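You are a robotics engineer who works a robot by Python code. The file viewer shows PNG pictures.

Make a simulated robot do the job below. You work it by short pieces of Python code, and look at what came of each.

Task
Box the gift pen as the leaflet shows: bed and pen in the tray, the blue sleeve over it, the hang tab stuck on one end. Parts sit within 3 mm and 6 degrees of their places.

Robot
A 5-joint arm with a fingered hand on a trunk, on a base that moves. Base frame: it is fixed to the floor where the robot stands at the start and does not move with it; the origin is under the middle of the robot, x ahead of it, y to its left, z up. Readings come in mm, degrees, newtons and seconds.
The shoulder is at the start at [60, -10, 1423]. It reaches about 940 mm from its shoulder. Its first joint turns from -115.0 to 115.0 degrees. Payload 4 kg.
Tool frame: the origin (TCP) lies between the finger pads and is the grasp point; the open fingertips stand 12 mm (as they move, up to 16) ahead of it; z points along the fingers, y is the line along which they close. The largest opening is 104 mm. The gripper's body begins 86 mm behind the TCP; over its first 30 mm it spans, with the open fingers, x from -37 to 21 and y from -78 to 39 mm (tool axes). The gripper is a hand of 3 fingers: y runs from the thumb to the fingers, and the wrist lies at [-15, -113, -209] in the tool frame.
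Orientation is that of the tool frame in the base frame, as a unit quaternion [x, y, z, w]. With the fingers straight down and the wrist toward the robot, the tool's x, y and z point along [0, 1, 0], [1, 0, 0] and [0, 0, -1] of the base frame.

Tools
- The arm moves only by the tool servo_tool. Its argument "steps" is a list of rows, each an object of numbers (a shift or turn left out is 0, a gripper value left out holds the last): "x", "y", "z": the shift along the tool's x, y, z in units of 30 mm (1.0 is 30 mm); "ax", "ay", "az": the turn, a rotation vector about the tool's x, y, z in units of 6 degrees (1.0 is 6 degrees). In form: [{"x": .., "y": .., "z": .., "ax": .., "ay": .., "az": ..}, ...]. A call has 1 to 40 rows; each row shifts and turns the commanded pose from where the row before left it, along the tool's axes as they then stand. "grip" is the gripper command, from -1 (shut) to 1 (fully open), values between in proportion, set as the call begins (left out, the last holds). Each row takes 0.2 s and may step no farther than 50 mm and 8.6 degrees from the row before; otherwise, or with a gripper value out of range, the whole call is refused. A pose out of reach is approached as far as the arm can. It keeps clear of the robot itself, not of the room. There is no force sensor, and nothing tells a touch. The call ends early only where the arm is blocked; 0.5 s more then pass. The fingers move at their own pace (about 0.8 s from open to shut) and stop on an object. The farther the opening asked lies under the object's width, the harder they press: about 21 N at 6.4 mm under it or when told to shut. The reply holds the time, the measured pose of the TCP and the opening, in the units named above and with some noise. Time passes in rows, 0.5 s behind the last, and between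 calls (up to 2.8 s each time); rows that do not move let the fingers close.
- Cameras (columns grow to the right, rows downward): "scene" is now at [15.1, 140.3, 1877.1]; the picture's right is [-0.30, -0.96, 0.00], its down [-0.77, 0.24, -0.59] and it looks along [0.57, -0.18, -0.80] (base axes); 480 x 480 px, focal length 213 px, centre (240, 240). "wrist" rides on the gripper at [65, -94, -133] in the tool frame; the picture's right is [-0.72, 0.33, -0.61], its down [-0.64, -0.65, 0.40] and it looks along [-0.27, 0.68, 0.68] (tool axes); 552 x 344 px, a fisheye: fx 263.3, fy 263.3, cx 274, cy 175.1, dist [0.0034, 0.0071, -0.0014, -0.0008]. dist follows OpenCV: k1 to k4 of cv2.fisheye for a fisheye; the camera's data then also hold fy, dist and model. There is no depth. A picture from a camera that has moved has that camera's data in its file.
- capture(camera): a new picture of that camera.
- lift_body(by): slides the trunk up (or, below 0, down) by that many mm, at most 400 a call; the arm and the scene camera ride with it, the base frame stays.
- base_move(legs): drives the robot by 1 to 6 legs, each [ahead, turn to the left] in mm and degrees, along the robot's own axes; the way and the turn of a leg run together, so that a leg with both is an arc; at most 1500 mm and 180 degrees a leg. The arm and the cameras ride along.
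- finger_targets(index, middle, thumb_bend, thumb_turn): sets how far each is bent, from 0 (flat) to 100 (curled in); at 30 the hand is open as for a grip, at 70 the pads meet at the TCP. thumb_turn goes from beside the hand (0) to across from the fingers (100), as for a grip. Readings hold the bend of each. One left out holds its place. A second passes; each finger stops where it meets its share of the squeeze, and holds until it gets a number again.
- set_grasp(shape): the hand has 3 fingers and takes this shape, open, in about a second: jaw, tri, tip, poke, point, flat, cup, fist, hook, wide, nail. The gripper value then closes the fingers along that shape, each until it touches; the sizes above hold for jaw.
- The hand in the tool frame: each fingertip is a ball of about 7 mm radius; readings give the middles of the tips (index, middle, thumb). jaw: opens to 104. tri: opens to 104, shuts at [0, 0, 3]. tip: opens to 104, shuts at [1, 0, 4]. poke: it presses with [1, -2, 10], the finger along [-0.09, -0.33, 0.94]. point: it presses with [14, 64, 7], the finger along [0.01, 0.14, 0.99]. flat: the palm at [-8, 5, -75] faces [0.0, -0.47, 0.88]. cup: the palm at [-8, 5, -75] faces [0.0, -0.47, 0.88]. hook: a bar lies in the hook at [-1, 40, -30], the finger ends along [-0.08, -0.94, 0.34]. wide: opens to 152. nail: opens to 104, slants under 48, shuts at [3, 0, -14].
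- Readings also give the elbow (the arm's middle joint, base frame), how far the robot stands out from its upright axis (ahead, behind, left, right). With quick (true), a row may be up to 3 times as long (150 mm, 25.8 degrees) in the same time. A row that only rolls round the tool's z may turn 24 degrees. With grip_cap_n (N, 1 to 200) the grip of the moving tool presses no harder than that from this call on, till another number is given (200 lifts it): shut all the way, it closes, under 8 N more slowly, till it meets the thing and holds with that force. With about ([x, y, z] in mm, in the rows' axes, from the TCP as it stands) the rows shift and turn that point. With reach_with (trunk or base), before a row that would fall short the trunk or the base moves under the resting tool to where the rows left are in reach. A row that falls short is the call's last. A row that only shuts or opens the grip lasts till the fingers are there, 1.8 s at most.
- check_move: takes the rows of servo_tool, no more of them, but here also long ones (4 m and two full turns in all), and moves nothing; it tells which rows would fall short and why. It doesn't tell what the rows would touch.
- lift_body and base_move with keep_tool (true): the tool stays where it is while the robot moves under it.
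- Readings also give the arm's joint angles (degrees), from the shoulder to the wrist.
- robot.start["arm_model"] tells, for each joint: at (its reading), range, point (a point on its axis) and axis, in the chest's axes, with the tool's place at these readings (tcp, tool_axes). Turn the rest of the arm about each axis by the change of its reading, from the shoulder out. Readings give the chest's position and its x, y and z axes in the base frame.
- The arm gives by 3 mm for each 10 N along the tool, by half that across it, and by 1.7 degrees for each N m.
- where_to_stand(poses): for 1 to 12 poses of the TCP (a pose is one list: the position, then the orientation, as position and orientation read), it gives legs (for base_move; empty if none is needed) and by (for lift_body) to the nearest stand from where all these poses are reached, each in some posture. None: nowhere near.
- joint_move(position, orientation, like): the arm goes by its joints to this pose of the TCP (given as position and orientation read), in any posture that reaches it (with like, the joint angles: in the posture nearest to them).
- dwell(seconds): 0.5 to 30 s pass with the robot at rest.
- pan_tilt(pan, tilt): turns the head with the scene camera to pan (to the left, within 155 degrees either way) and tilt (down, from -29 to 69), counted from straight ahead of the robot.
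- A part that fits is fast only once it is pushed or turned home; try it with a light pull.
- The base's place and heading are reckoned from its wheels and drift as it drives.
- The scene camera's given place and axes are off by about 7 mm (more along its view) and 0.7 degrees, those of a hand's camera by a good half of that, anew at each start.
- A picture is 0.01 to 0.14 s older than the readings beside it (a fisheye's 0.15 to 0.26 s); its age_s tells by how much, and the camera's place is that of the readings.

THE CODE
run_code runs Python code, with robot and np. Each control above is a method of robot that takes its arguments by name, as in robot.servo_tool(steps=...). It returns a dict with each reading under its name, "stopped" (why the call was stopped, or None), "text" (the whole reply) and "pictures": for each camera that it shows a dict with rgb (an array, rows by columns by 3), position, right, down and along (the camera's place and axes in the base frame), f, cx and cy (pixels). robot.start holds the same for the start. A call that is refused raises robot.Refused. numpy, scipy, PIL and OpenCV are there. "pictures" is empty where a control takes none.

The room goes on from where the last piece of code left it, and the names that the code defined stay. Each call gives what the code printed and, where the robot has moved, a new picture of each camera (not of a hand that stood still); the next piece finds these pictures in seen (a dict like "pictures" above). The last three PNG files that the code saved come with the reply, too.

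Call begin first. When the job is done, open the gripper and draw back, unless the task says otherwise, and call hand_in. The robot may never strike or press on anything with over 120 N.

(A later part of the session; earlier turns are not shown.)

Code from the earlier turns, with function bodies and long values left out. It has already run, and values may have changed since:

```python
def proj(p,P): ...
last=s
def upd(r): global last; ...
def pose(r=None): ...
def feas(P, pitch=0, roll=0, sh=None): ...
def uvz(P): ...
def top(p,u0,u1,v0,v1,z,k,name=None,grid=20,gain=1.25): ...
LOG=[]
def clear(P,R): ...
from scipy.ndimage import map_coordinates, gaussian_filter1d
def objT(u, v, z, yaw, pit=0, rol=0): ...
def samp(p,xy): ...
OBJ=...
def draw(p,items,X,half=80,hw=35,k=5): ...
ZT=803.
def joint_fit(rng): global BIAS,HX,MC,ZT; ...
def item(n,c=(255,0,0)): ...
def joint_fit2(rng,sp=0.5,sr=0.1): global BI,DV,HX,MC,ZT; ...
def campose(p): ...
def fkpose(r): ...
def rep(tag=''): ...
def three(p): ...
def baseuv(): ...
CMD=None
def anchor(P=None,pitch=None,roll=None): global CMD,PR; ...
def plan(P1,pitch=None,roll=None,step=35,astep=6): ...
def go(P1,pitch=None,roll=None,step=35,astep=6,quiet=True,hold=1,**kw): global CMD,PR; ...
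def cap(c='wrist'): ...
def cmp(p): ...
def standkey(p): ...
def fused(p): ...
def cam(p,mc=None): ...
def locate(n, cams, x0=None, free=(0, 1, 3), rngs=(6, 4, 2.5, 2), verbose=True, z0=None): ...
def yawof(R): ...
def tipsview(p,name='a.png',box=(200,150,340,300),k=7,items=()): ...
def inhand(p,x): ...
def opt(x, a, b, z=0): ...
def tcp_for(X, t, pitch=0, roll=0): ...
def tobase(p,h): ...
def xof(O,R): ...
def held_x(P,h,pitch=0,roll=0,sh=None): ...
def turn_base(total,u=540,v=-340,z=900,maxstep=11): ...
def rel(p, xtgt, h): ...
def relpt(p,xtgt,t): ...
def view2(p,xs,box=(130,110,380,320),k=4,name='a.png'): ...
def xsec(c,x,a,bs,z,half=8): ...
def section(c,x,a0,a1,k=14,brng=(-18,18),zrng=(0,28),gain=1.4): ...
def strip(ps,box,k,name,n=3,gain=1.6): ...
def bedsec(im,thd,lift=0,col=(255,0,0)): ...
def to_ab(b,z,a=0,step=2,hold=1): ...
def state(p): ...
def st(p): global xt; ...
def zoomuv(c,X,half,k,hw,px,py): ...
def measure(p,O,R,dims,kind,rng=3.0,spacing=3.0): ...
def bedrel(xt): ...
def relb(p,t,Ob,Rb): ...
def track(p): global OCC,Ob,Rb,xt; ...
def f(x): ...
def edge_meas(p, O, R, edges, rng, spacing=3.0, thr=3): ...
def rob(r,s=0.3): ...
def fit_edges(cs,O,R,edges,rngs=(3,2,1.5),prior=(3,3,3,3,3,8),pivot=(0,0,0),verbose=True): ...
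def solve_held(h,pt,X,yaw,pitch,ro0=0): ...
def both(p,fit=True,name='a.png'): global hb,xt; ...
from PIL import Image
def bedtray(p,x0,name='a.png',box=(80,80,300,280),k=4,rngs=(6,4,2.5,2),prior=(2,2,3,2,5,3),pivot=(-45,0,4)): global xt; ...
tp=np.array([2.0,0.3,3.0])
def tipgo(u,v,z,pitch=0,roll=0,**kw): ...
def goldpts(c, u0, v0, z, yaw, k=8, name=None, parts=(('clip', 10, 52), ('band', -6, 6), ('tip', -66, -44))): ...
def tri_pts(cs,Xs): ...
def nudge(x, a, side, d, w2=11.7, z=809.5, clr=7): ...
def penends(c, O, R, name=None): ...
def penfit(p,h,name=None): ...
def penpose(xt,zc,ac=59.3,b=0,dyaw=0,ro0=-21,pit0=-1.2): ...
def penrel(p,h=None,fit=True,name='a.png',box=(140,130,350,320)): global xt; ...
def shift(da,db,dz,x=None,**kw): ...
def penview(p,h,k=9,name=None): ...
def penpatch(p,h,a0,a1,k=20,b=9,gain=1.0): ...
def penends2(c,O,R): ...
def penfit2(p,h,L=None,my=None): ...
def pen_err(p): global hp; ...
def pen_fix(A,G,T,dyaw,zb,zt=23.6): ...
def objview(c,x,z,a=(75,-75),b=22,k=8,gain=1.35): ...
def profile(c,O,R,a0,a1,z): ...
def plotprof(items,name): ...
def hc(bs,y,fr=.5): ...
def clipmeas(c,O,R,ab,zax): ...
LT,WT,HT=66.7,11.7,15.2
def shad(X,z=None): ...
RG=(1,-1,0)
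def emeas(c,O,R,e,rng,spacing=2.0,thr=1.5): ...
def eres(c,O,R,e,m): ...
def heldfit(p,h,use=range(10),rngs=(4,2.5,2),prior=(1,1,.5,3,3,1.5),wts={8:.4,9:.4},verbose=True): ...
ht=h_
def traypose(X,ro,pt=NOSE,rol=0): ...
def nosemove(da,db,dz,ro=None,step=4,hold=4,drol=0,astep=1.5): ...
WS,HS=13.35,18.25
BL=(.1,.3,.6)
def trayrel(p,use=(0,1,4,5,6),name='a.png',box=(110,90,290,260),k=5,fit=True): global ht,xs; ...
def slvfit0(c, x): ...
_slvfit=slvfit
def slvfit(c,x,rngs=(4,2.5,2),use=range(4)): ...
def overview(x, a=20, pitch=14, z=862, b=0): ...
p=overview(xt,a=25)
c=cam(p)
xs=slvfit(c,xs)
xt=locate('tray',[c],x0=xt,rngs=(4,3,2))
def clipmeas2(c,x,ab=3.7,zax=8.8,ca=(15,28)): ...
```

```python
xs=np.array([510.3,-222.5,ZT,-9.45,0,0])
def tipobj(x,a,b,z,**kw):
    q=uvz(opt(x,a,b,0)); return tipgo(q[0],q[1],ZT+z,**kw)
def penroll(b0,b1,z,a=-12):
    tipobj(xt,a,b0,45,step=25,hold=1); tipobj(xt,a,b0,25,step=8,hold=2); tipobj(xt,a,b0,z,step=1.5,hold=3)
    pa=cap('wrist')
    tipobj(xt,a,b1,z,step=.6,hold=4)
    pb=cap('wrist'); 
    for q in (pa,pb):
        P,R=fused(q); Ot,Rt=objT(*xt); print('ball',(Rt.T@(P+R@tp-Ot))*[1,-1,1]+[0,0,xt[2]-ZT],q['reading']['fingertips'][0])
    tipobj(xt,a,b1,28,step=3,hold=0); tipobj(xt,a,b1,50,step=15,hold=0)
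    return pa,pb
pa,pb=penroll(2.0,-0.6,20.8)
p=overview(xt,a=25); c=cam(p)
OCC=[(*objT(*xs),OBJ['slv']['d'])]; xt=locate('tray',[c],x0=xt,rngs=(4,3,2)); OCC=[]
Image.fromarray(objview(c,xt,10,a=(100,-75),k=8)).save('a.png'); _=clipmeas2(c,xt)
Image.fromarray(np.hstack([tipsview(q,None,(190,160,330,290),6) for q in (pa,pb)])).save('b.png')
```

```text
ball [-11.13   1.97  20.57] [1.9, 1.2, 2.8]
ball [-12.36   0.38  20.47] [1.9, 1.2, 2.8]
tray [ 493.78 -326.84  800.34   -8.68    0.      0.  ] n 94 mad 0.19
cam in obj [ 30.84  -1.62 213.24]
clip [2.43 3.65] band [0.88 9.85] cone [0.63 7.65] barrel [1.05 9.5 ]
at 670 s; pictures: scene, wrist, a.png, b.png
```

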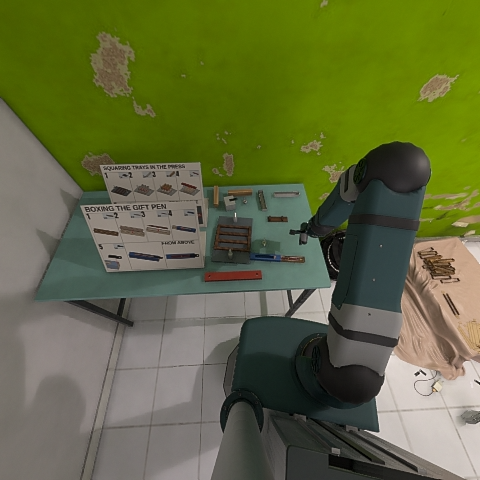

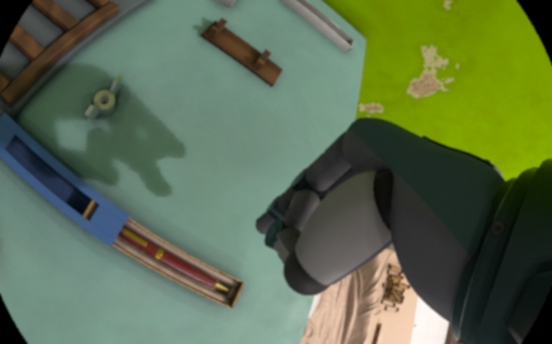

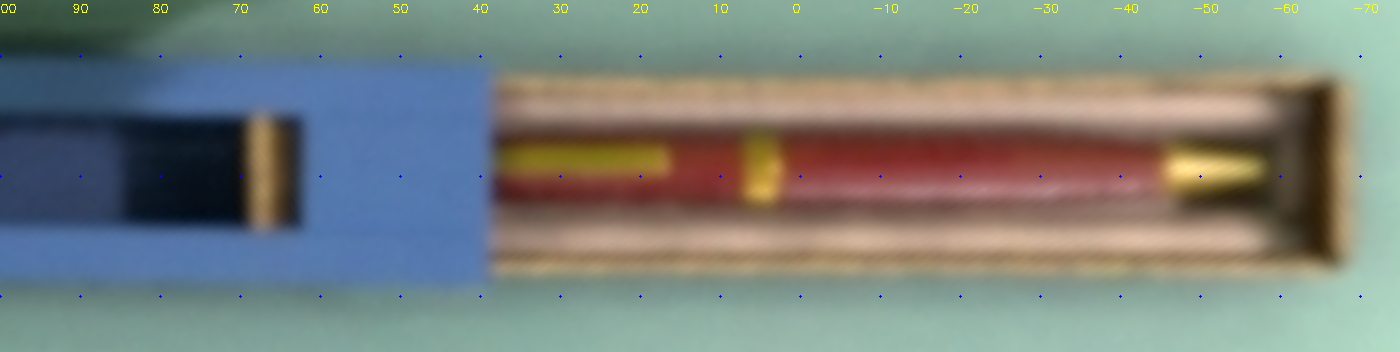

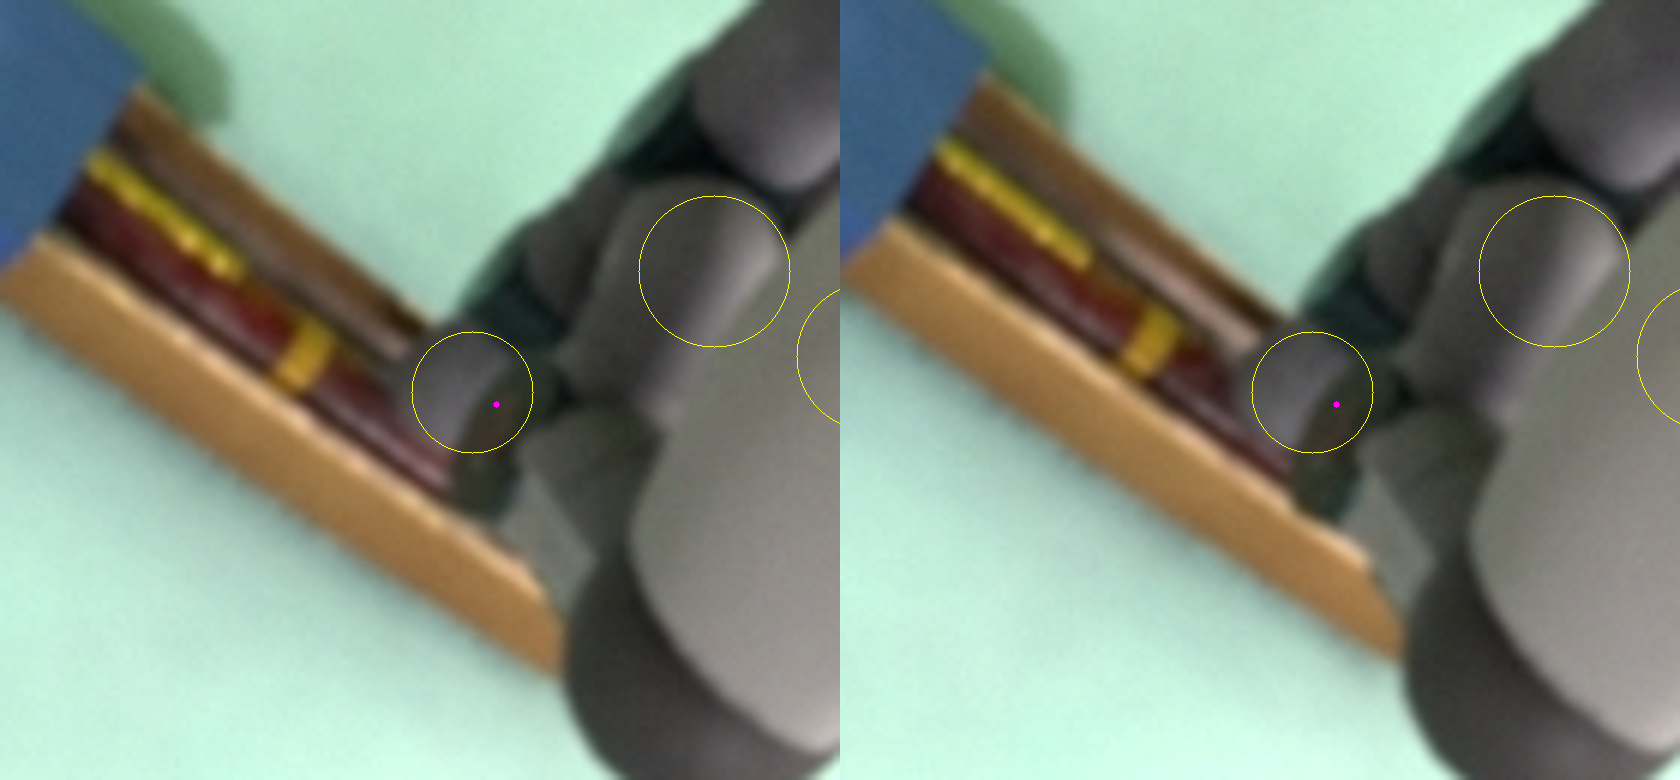

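```python
def rollcycle(b0,b1,z):
    global xt,OCC,pa,pb
    pa,pb=penroll(b0,b1,z)
    p=overview(xt,a=25); c=cam(p)
    OCC=[(*objT(*xs),OBJ['slv']['d'])]; xt=locate('tray',[c],x0=xt,rngs=(4,3,2)); OCC=[]
    Image.fromarray(objview(c,xt,10,a=(100,-75),k=8)).save('a.png'); _=clipmeas2(c,xt)
    Image.fromarray(np.hstack([tipsview(q,None,(190,160,330,290),6) for q in (pa,pb)])).save('b.png')
rollcycle(2.0,-1.2,19.6)
```

```text
ball [-11.52   2.37  19.11] [1.5, 0.4, 3.0]
ball [-11.07  -0.93  19.96] [2.6, 0.6, 3.0]
tray [ 493.81 -327.65  800.34   -8.77    0.      0.  ] n 95 mad 0.21
cam in obj [ 30.86  -0.17 212.89]
clip [2.23 3.65] band [ 0.65 10.  ] cone [0.53 7.85] barrel [0.95 9.7 ]
at 679 s; pictures: scene, wrist, a.png, b.png
```

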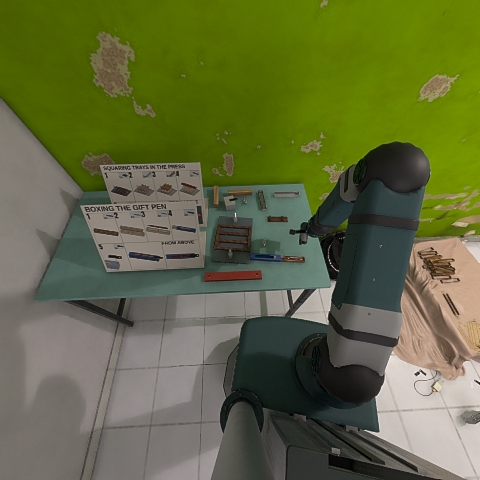

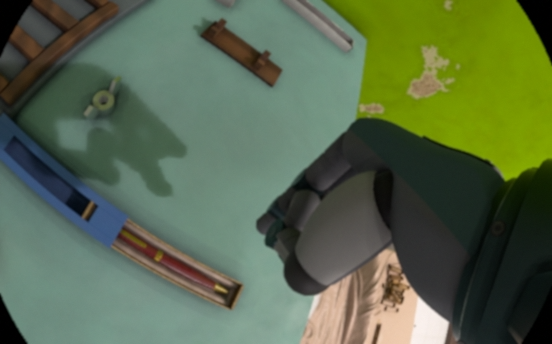

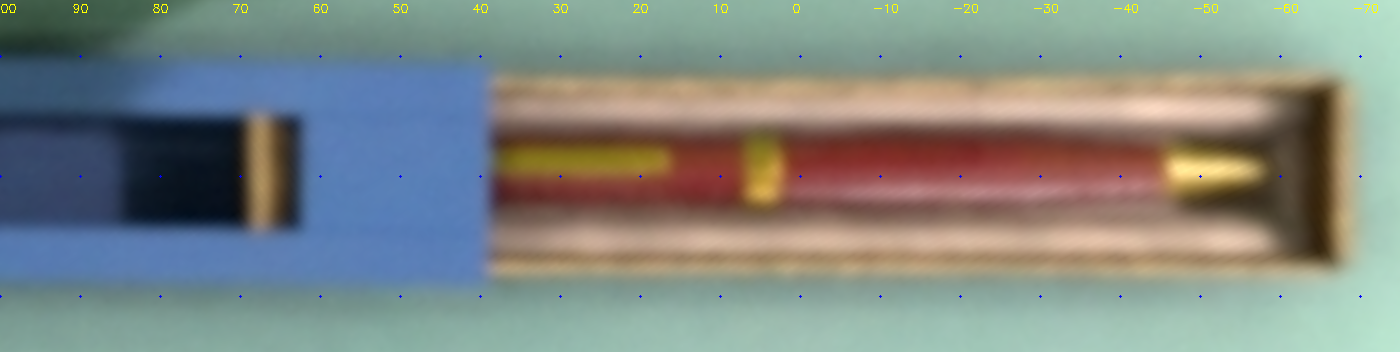

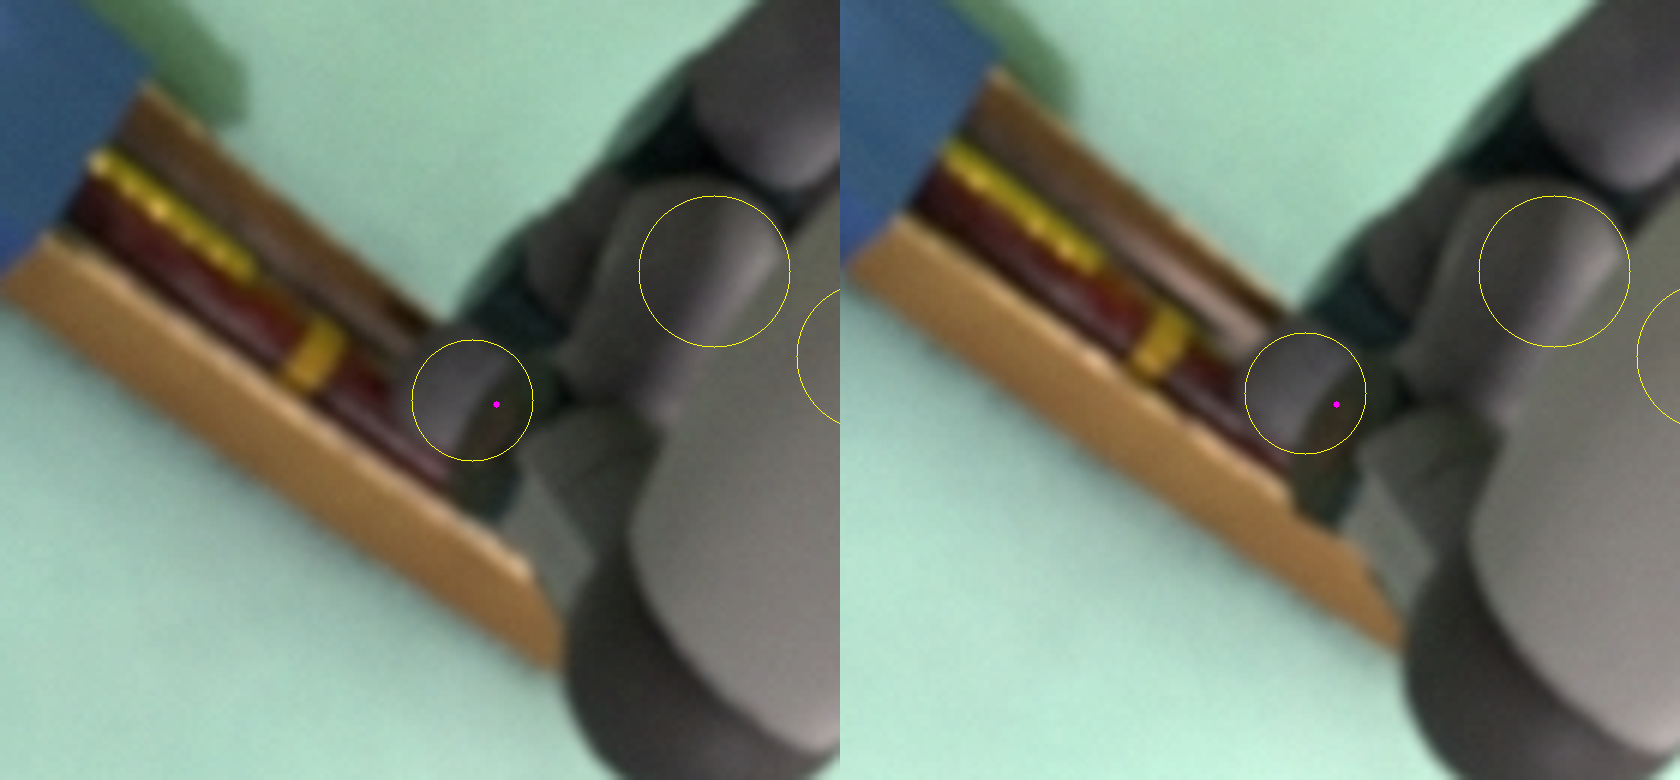

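```python
ims=[]
for q in (pa,pb):
    c=cam(q); O,R=objT(*xt)
    e=((34,WT,0),(2,WT,0),(0,0,-1),RG,0); m=emeas(c,O,R,e,4); r1=np.median(eres(c,O,R,e,m))
    e=((34,-WT,HT),(2,-WT,HT),(0,-1,0),RG,0); m=emeas(c,O,R,e,4); r2=np.median(eres(c,O,R,e,m)); print(r1,r2)
    ims.append(objview(c,xt,13,a=(45,-25),b=22,k=12,gain=1.8)); _=clipmeas2(c,xt)
Image.fromarray(np.hstack(ims)).save('a.png')
```

```text
-0.14988347365266302 0.26834865382755635
cam in obj [ 61.78 -90.21 153.38]
clip [1.75 5.4 ] band [ 1.63 11.25] cone [-5.17  7.65] barrel [-3.65 10.7 ]
-0.5972121864754565 0.3888385797629157
cam in obj [ 62.32 -93.51 154.18]
clip [0.5 5.3] band [ 0.28 12.45] cone [-6.95  4.1 ] barrel [-5.02  7.95]
at 679 s; pictures: a.png
```

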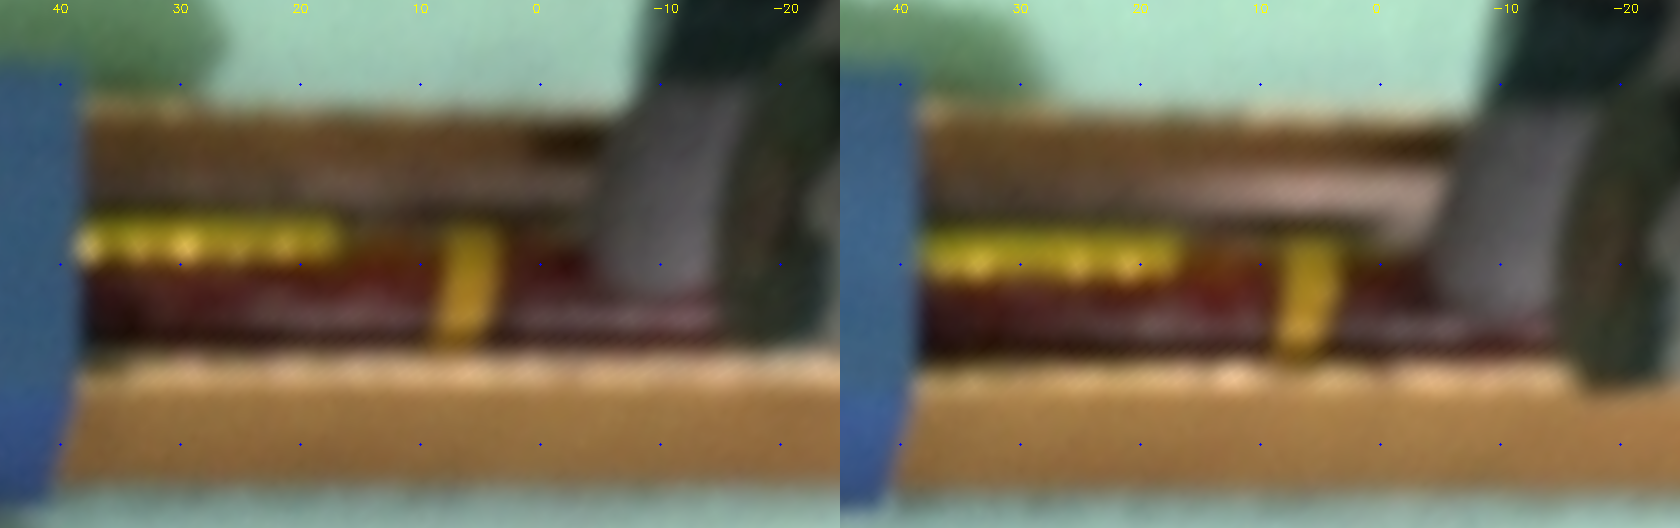

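```python
rollcycle(2.6,-3.0,19.5)
ims=[]
for q in (pa,pb):
    c=cam(q); ims.append(objview(c,xt,13,a=(45,-25),b=22,k=12,gain=1.8)); _=clipmeas2(c,xt)
Image.fromarray(np.hstack(ims)).save('b.png')
```

```text
ball [-10.78   3.15  18.7 ] [2.4, -0.8, 3.5]
ball [-11.28  -3.67  17.87] [2.1, -2.1, 1.4]
Traceback (most recent call last):
  File "code154", line 1, in <module>
    rollcycle(2.6,-3.0,19.5)
    ~~~~~~~~~^^^^^^^^^^^^^^^
  File "code152", line 5, in rollcycle
    OCC=[(*objT(*xs),OBJ['slv']['d'])]; xt=locate('tray',[c],x0=xt,rngs=(4,3,2)); OCC=[]
                                           ~~~~~~^^^^^^^^^^^^^^^^^^^^^^^^^^^^^^^
  File "code28", line 27, in locate
    o=least_squares(f,x[free],loss='soft_l1',f_scale=0.3); x[free]=o.x
  File "code28", line 26, in f
    return np.concatenate([np.sum((proj(c,O+unit2pt(T,*dims)@R.T)-xy)*nr,1)+BIASN[n] for c,(T,xy,nr) in M])
           ~~~~~~~~~~~~~~^^^^^^^^^^^^^^^^^^^^^^^^^^^^^^^^^^^^^^^^^^^^^^^^^^^^^^^^^^^^^^^^^^^^^^^^^^^^^^^^^^
ValueError: need at least one array to concatenate
at 690 s; pictures: scene, wrist
```

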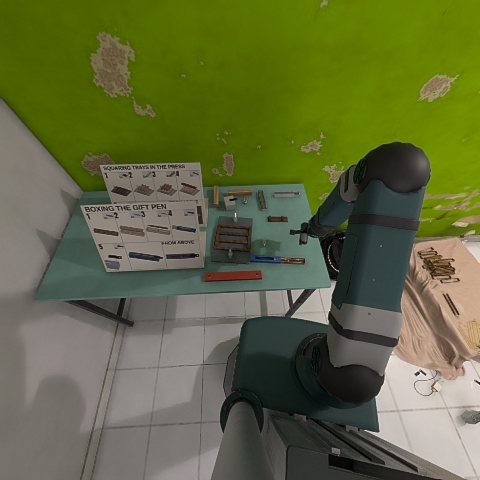

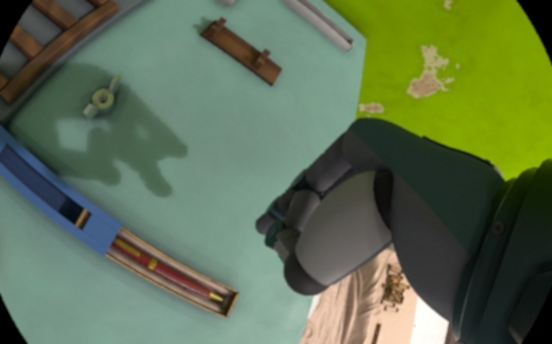

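```python
OCC=[]
p=cap('wrist'); c=cam(p)
top(c,440,560,-420,-140,ZT+15,5,'a.png')
Image.fromarray(np.hstack([tipsview(q,None,(190,160,330,290),6) for q in (pa,pb)])).save('b.png')
```

```text
at 690 s; pictures: a.png, b.png
```

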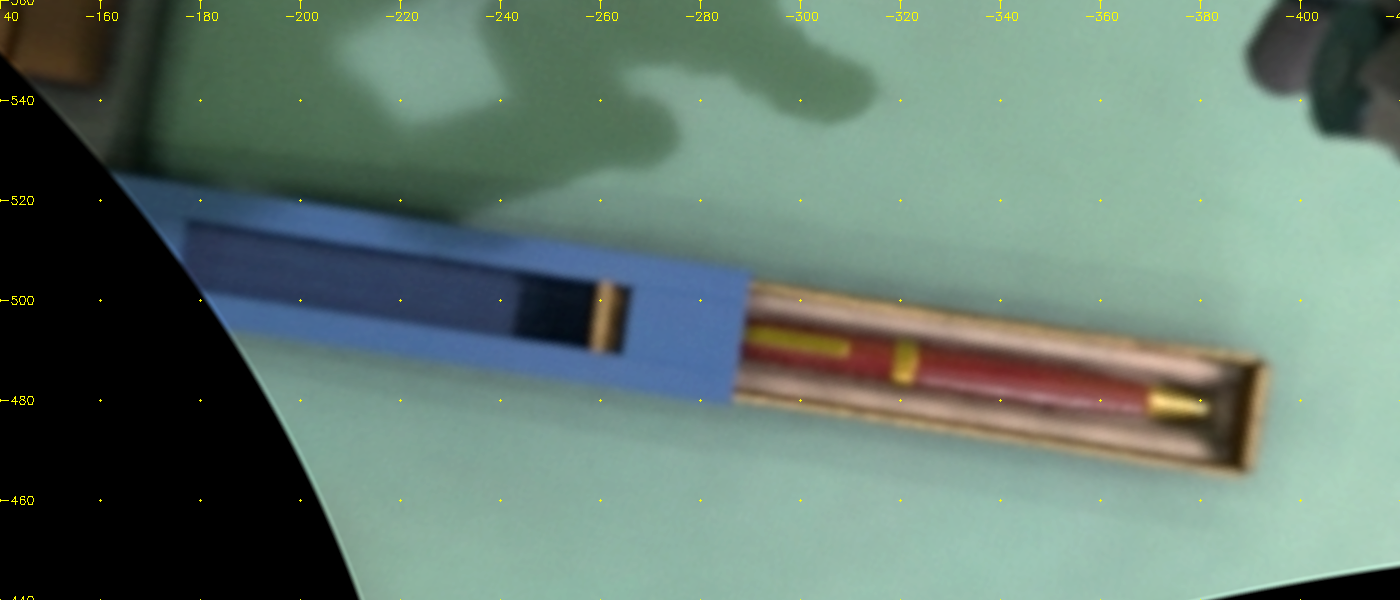

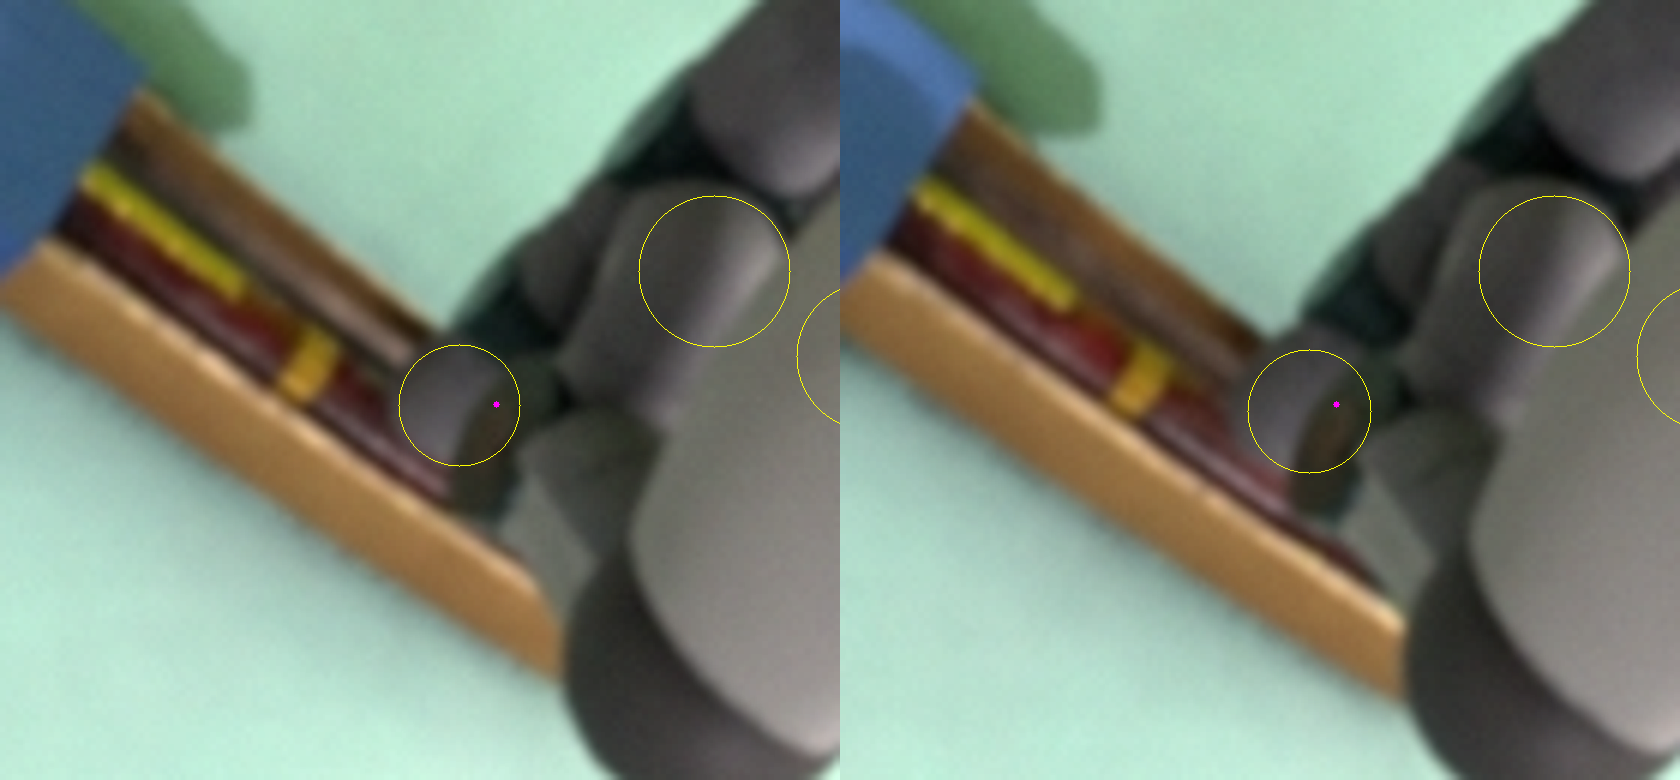

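```python
xs=_slvfit(c,[503,-222,ZT,-8.5,0,0],(4,2.5,2)); print(xs)
OCC=[(*objT(*xs),OBJ['slv']['d'])]; xt=locate('tray',[c],x0=[486.3,-326,ZT+.5,-8.5,0,0],rngs=(4,3,2)); OCC=[]
Image.fromarray(objview(c,xt,10,a=(100,-75),k=8)).save('a.png'); plotprof([clipmeas2(c,xt)],'b.png')
```

```text
[ 502.68 -222.06  799.84   -8.64    0.      0.  ]
tray [ 485.99 -326.31  800.34   -8.71    0.      0.  ] n 94 mad 0.26
cam in obj [ 30.18   7.17 212.39]
clip [1.93 3.65] band [ 0.3 10.1] cone [0.2 7.8] barrel [0.45 9.9 ]
at 690 s; pictures: a.png, b.png
```

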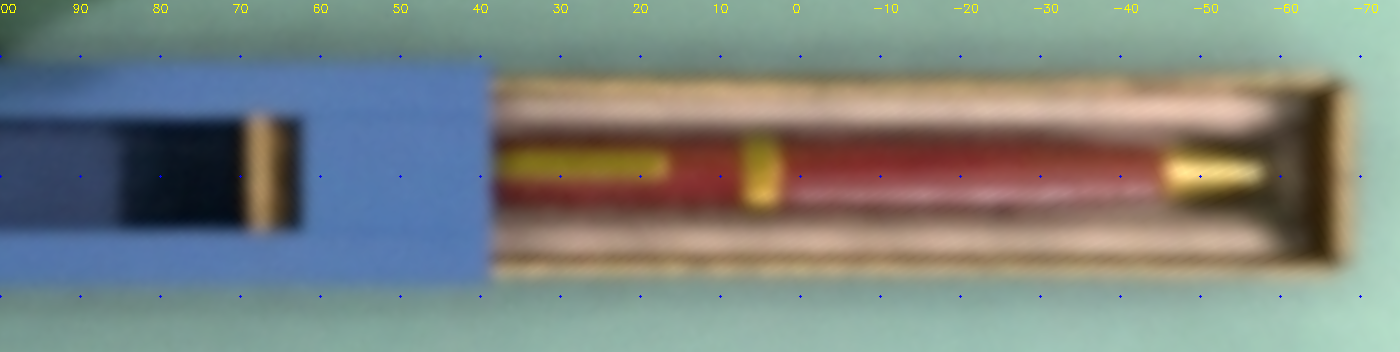

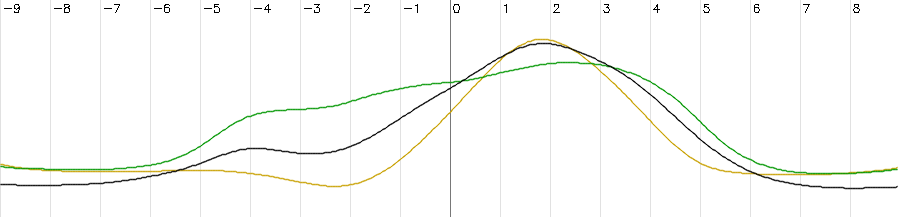

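```python
print(len(LOG),type(LOG[-1]))
cand=[q for q in LOG[-16:] if isinstance(q,dict) and 'reading' in q and q['reading']['position'][2]<830]
print(len(cand))
ims=[];its=[]
for i,q in enumerate(cand):
    c=cam(q); x=np.array([493.8,-327.2,ZT+.5,-8.7,0,0]) if i<len(cand)-1 else xt.copy()
    for it in range(3):
        O,R=objT(*x); e=((34,WT,0),(2,WT,0),(0,0,-1),RG,0); m=emeas(c,O,R,e,5); r1=np.median(eres(c,O,R,e,m))
        e=((34,-WT,HT),(2,-WT,HT),(0,-1,0),RG,0); m=emeas(c,O,R,e,5); r2=np.median(eres(c,O,R,e,m))
        x[:2]=uvz(O+R[:,1]*(r2-r1)/2*0.75)[:2]
    O,R=objT(*x)
    gold=lambda q:np.clip((np.minimum(q[:,0],q[:,1]*1.15)-q[:,2])/(q.sum(1)+10),0,9)
    bs,qc=profile(c,O,R,20,32,13.5); _,qb=profile(c,O,R,4,6.5,13.5)
    g=qc[:,1]-qc[:,2]; gb=qb[:,1]-qb[:,2]; sel=bs>-4.5
    cc=hc(bs[sel],g[sel]); th=0.5*gb[sel].max(); far=bs[sel][np.where((gb[sel]>th)&(bs[sel]<6))[0][-1]]
    print(i,np.round(x[:2],2),'clip centre %.2f width %.2f band far edge %.2f'%(cc[0],cc[1],far))
    ims.append(objview(c,x,13.5,a=(40,-8),b=20,k=12,gain=2))
Image.fromarray(np.vstack([np.hstack(ims[0::2]),np.hstack(ims[1::2])])).save('a.png')
```

```text
275 <class 'dict'>
11
0 [ 495.16 -327.41] clip centre 3.73 width 10.45 band far edge 5.00
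cam in obj [ 46.2  -98.02 144.67]
1 [ 496.8  -327.66] clip centre 0.75 width 3.80 band far edge 4.05
cam in obj [ 50.38 -98.59 145.17]
2 [ 497.3  -327.74] clip centre 1.03 width 3.75 band far edge 3.80
cam in obj [ 56.6  -99.44 145.91]
3 [ 496.26 -327.58] clip centre 1.25 width 3.70 band far edge 3.55
cam in obj [ 60.56 -96.38 145.76]
4 [ 494.66 -327.33] clip centre 1.20 width 3.80 band far edge 1.50
cam in obj [ 70.01 -95.71 145.25]
5 [ 493.79 -327.2 ] clip centre 1.98 width 3.85 band far edge 3.00
cam in obj [ 61.49 -90.31 154.8 ]
6 [ 494.19 -327.26] clip centre 1.88 width 3.95 band far edge 2.70
cam in obj [ 60.47 -92.2  154.66]
7 [ 493.72 -327.19] clip centre 2.00 width 3.90 band far edge 2.95
cam in obj [ 61.45 -89.96 153.39]
8 [ 493.54 -327.16] clip centre 0.93 width 3.85 band far edge 2.40
cam in obj [ 61.98 -93.07 154.19]
9 [ 493.54 -327.16] clip centre 0.58 width 3.75 band far edge 2.20
cam in obj [ 61.24 -88.7  153.17]
10 [ 484.1  -326.02] clip centre 0.73 width 3.65 band far edge 2.45
cam in obj [ 61.12 -86.   152.32]
Traceback (most recent call last):
  File "code157", line 18, in <module>
    Image.fromarray(np.vstack([np.hstack(ims[0::2]),np.hstack(ims[1::2])])).save('a.png')
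                    ~~~~~~~~~^^^^^^^^^^^^^^^^^^^^^^^^^^^^^^^^^^^^^^^^^^^^^
ValueError: all the input array dimensions except for the concatenation axis must match exactly, but along dimension 1, the array at index 0 has size 3456 and the array at index 1 has size 2880
at 690 s; pictures: none, as the robot has not moved
```

```python
upd(robot.set_grasp(shape='tip'))
upd(robot.servo_tool(steps=[{}]*8,grip=-0.77,grip_cap_n=20))
print(last['fingertips'],last['bend'],last['finger_gap'])
ti=np.array(last['fingertips'][0]); th=np.array(last['fingertips'][2])
P=tcp_for(opt(xt,-14,1.0,40),ti,-13,0); go(P,pitch=-13,roll=0,step=20,hold=4)
p=cap('wrist'); c=cam(p); Pf,Rf=fused(p); Ot,Rt=objT(*xt)
for t in last['fingertips']: print((Rt.T@(Pf+Rf@np.array(t)-Ot))*[1,-1,1])
print(yawof(Rf))
tipsview(p,'a.png',(170,140,350,310),5,items=[(Ot,Rt,OBJ['tray']['d'],(0,0,255))]);
```

```text
[[-0.5, 13.3, 4.1], [-9.1, -3.9, -47.4], [-0.2, -13.7, 3.3]] [64.0, 93.0, 66.0, 100.0] 9.6
[-12.65   1.45  37.7 ]
[-19.66 -27.27  84.04]
[-10.95 -24.99  32.42]
-11.771178840805678
at 696 s; pictures: scene, wrist, a.png
```

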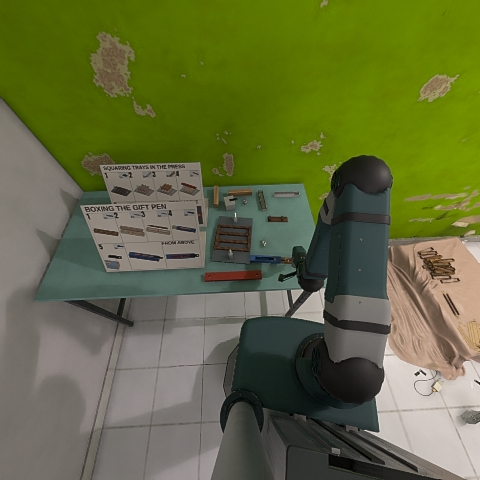

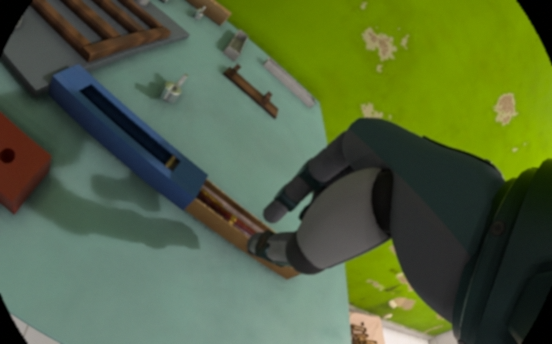

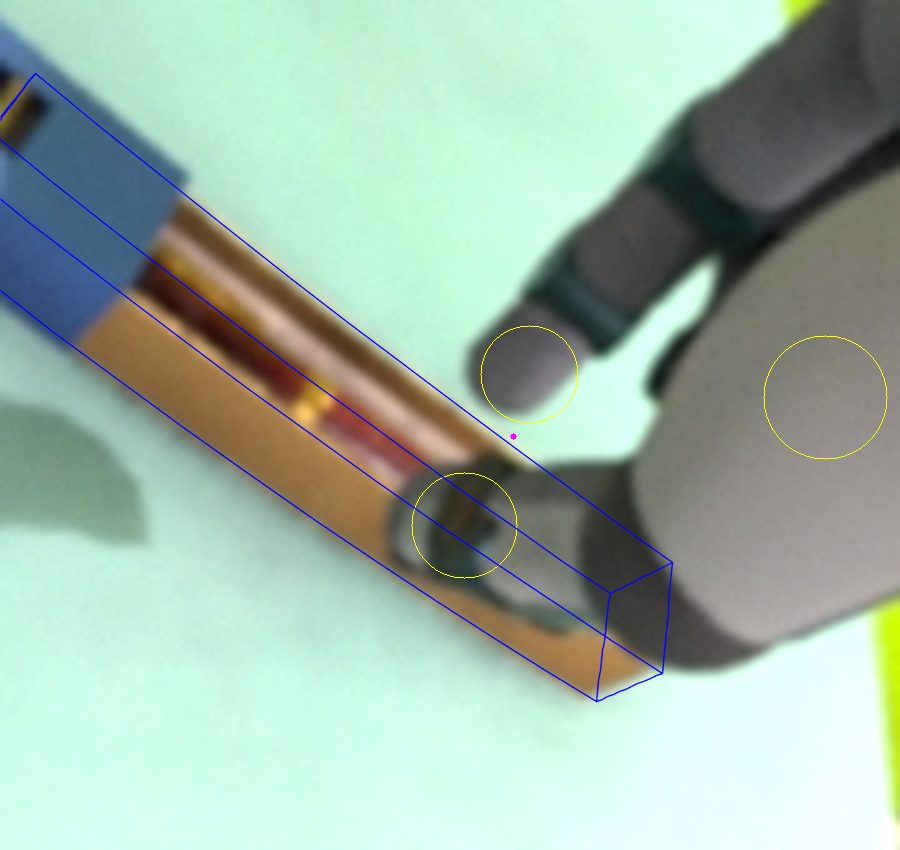

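```python
upd(robot.finger_targets(index=68.5,thumb_bend=63.5))
upd(robot.dwell(seconds=0.5))
print(last['fingertips'],last['bend'],uvz(pose()[0]-CMD[0]),last['joint angles'])
def tipsrel(p,x):
    Pf,Rf=fused(p); Ot,Rt=objT(*x); F=p['reading']['fingertips']
    return [(Rt.T@(Pf+Rf@np.array(F[i])-Ot))*[1,-1,1]+[0,0,x[2]-ZT] for i in (0,2)]
def trayb(c,x):
    x=x.copy()
    for it in range(3):
        O,R=objT(*x); e=((34,WT,0),(8,WT,0),(0,0,-1),RG,0); m=emeas(c,O,R,e,4); r1=np.median(eres(c,O,R,e,m))
        e=((34,-WT,HT),(8,-WT,HT),(0,-1,0),RG,0); m=emeas(c,O,R,e,4); r2=np.median(eres(c,O,R,e,m))
        x[:2]=uvz(O+R[:,1]*(r2-r1)/2*0.85)[:2]
    return x
def clipobl(p):
    global xt
    c=cam(p); xt=trayb(c,xt); O,R=objT(*xt)
    bs,qc=profile(c,O,R,20,32,13.5); _,qb=profile(c,O,R,4,6.5,13.5)
    g=qc[:,1]-qc[:,2]; gb=qb[:,1]-qb[:,2]; sel=(bs>-4.5)&(bs<6)
    cc=hc(bs[sel],g[sel]); th=0.5*gb[sel].max(); far=bs[sel][np.where(gb[sel]>th)[0][-1]]
    print('tray',np.round(xt[:2],2),'clip %.2f w %.2f band edge %.2f'%(cc[0],cc[1],far),'tips',np.round(tipsrel(p,xt),1).tolist(),p['reading']['bend'])
    return cc[0],far
p=cap('wrist'); clipobl(p); I,T=tipsrel(p,xt)
shift(0,1.2-I[1],24-I[2],step=5,hold=4)
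p=cap('wrist'); clipobl(p); I,T=tipsrel(p,xt); pu=p
shift(0,1.0-I[1],19.6-I[2],step=1.2,hold=4)
p=cap('wrist'); clipobl(p)
Image.fromarray(np.hstack([tipsview(q,None,(180,160,330,290),6) for q in (pu,p)])).save('a.png')
```

```text
[[5.6, 10.3, 3.8], [-9.1, -3.9, -47.4], [-0.1, -17.3, 3.0]] [67.0, 93.0, 64.0, 100.0] [ 1.17  1.42 -1.84] [-3.2, 54.8, 0.0, 141.5, 0.0, -66.2, -0.1]
tray [ 485.75 -326.27] clip 0.80 w 4.30 band edge 1.10 tips [[-6.4, -0.9, 37.8], [-10.7, -28.2, 32.4]] [67.0, 93.0, 64.0, 100.0]
tray [ 485.65 -326.25] clip 1.20 w 4.70 band edge 1.20 tips [[-7.6, -0.2, 25.4], [-11.8, -27.6, 20.0]] [67.0, 93.0, 64.0, 100.0]
tray [ 484.81 -326.13] clip 0.58 w 4.45 band edge 0.95 tips [[-5.6, 0.9, 18.9], [-11.1, -25.3, 14.7]] [67.0, 93.0, 64.0, 100.0]
at 702 s; pictures: scene, wrist, a.png
```

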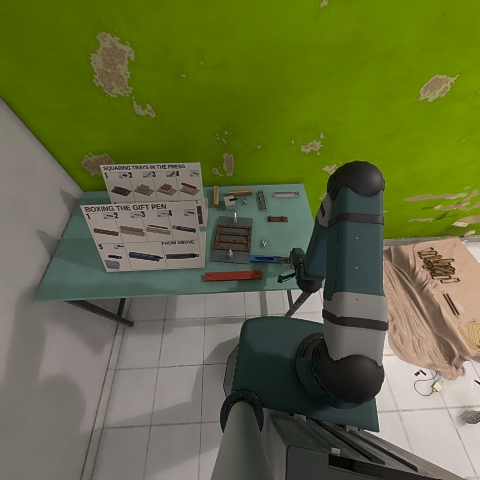

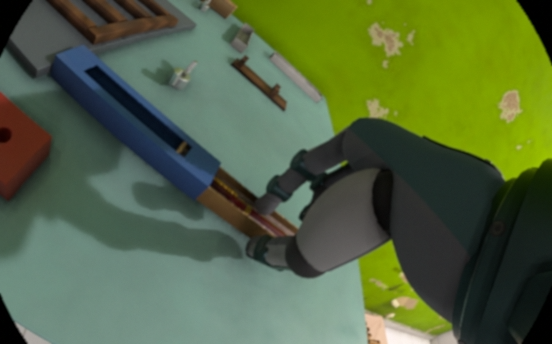

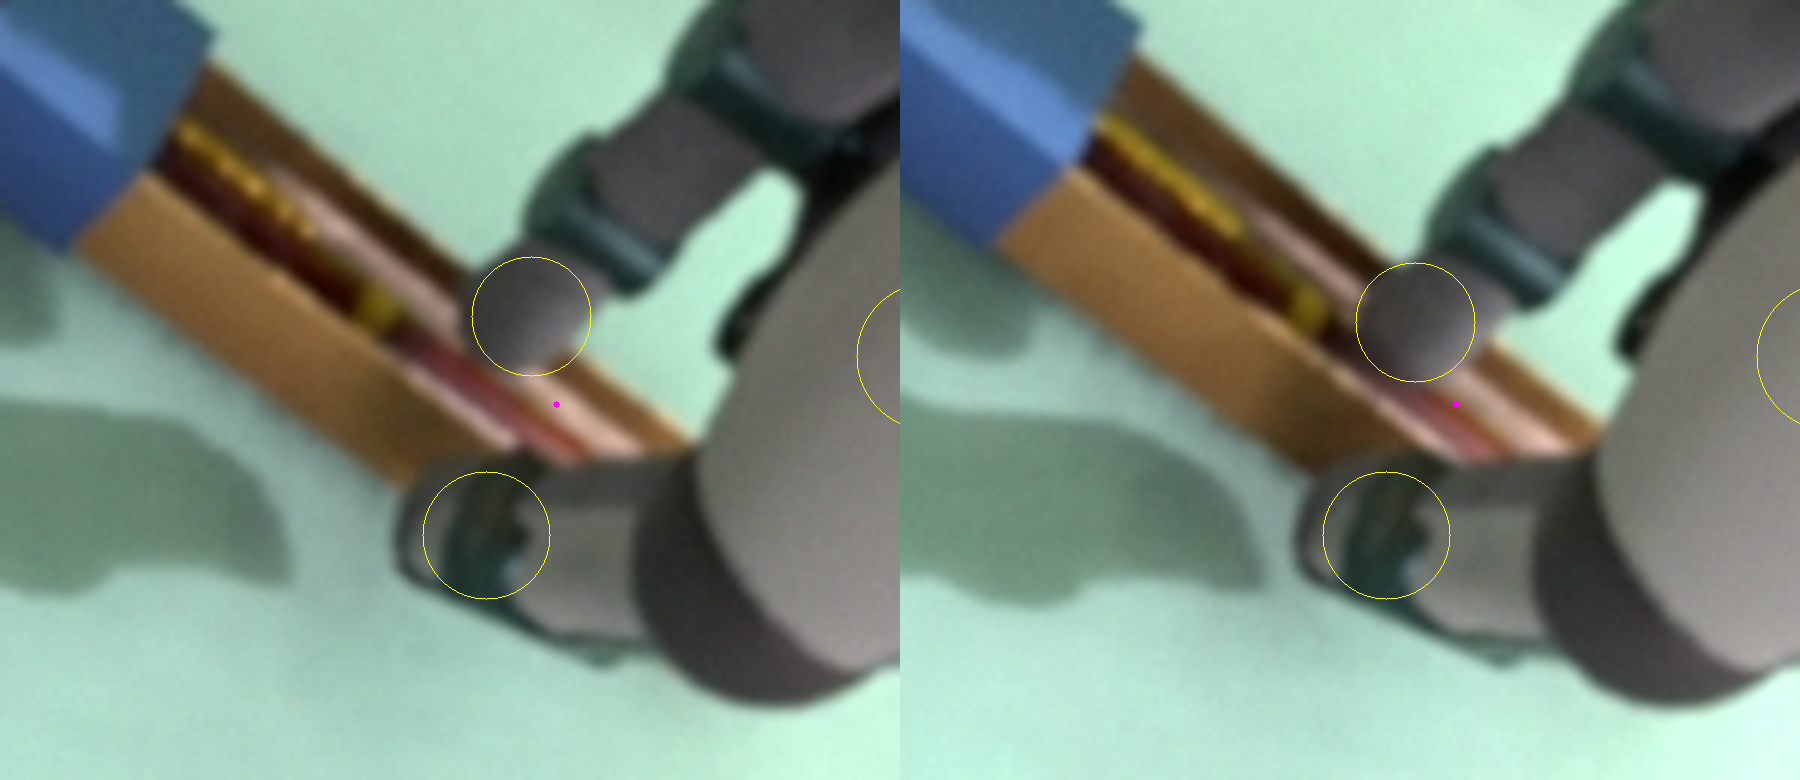

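```python
seq=[p]
for tb in np.arange(66.0,72.1,0.75):
    upd(robot.finger_targets(thumb_bend=float(tb)))
    q=cap('wrist'); seq.append(q); print(round(tb,2),end=' '); cl,fe=clipobl(q)
    if cl<-0.2: break
Image.fromarray(np.hstack([tipsview(q,None,(180,160,330,290),6) for q in (seq[0],seq[-1])])).save('a.png')
```

```text
66.0 tray [ 483.77 -325.97] clip 0.18 w 4.25 band edge 1.55 tips [[-7.1, 2.5, 19.3], [-10.4, -20.5, 15.9]] [69.0, 93.0, 65.0, 100.0]
66.75 tray [ 483.99 -326.  ] clip 0.55 w 4.40 band edge 1.90 tips [[-6.9, 3.4, 19.6], [-12.0, -20.0, 15.2]] [67.0, 93.0, 67.0, 100.0]
67.5 tray [ 483.5  -325.93] clip 0.28 w 4.25 band edge 1.40 tips [[-7.0, 3.7, 19.6], [-11.4, -18.6, 14.9]] [68.0, 93.0, 66.0, 100.0]
68.25 tray [ 483.14 -325.87] clip -2.00 w 4.40 band edge 1.40 tips [[-6.3, 2.0, 20.0], [-11.7, -17.0, 15.5]] [70.0, 93.0, 68.0, 100.0]
at 709 s; pictures: scene, wrist, a.png
```

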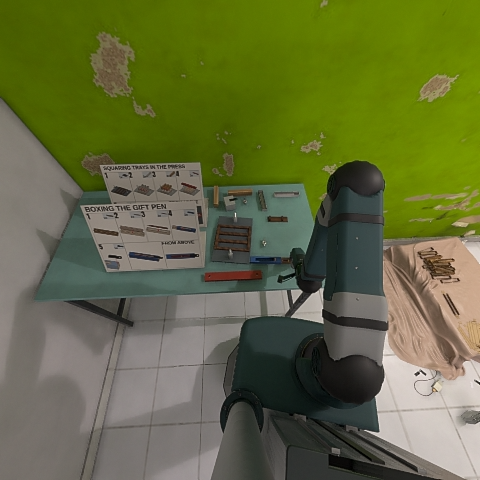

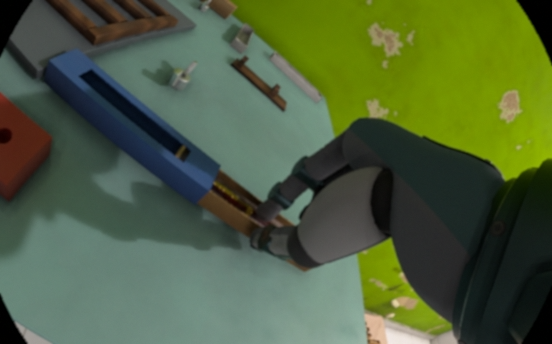

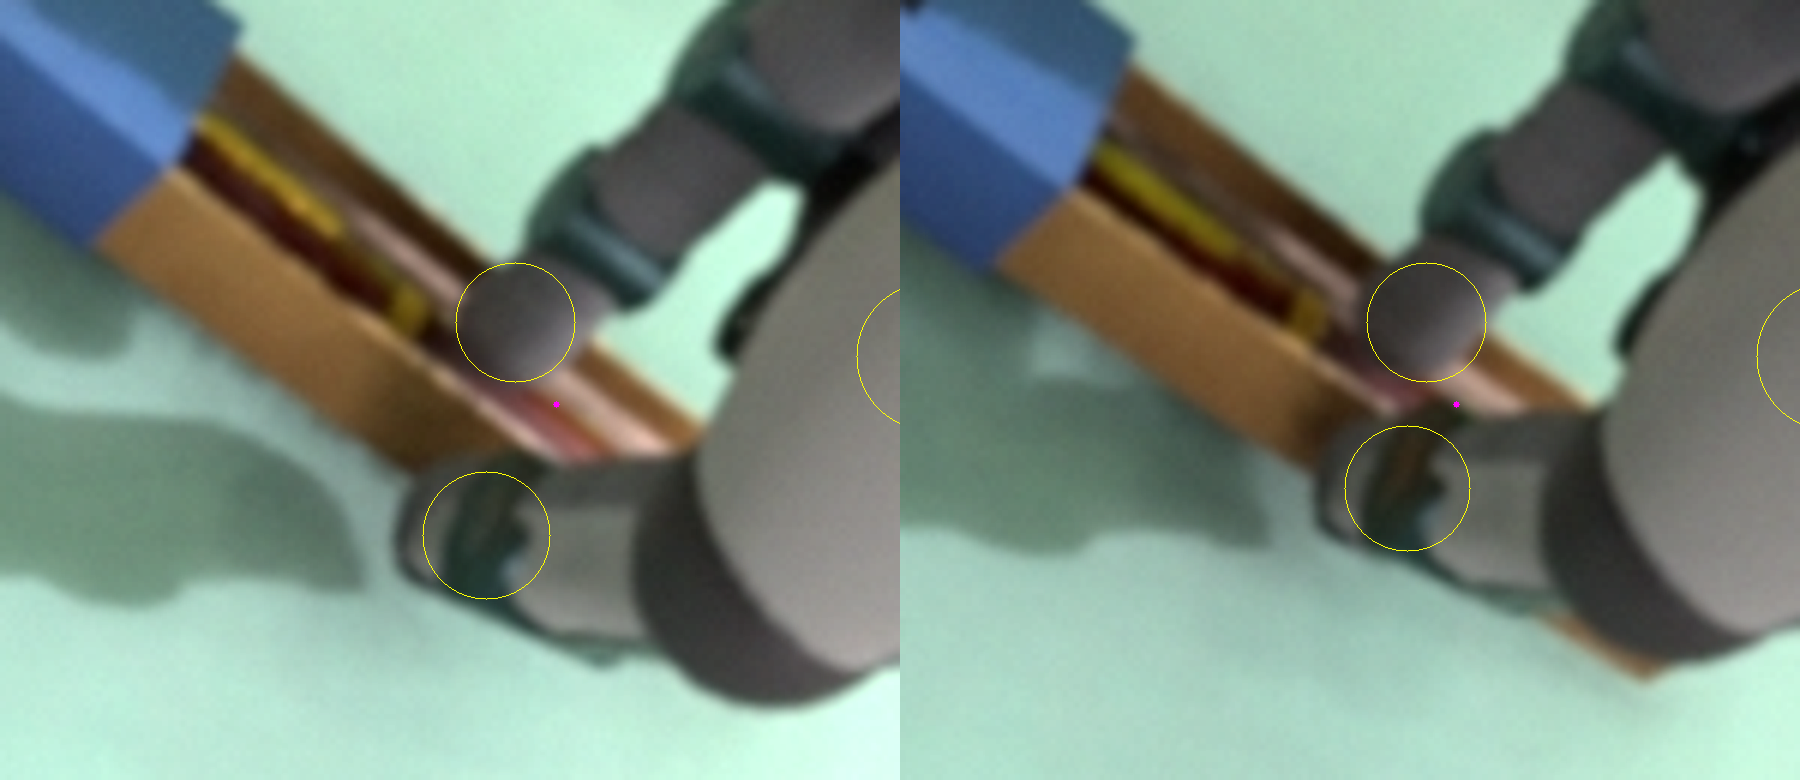

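```python
shift(0,-0.0,4,step=2,hold=1)
upd(robot.finger_targets(thumb_bend=62))
shift(0,0,40,step=12)
def survey(a=25):
    global xs,xt,OCC,c,p
    p=overview(xt,a=a); c=cam(p)
    return p
p=survey(); top(c,440,560,-420,-140,ZT+15,5,'b.png');
```

```text
at 714 s; pictures: scene, wrist, b.png
```

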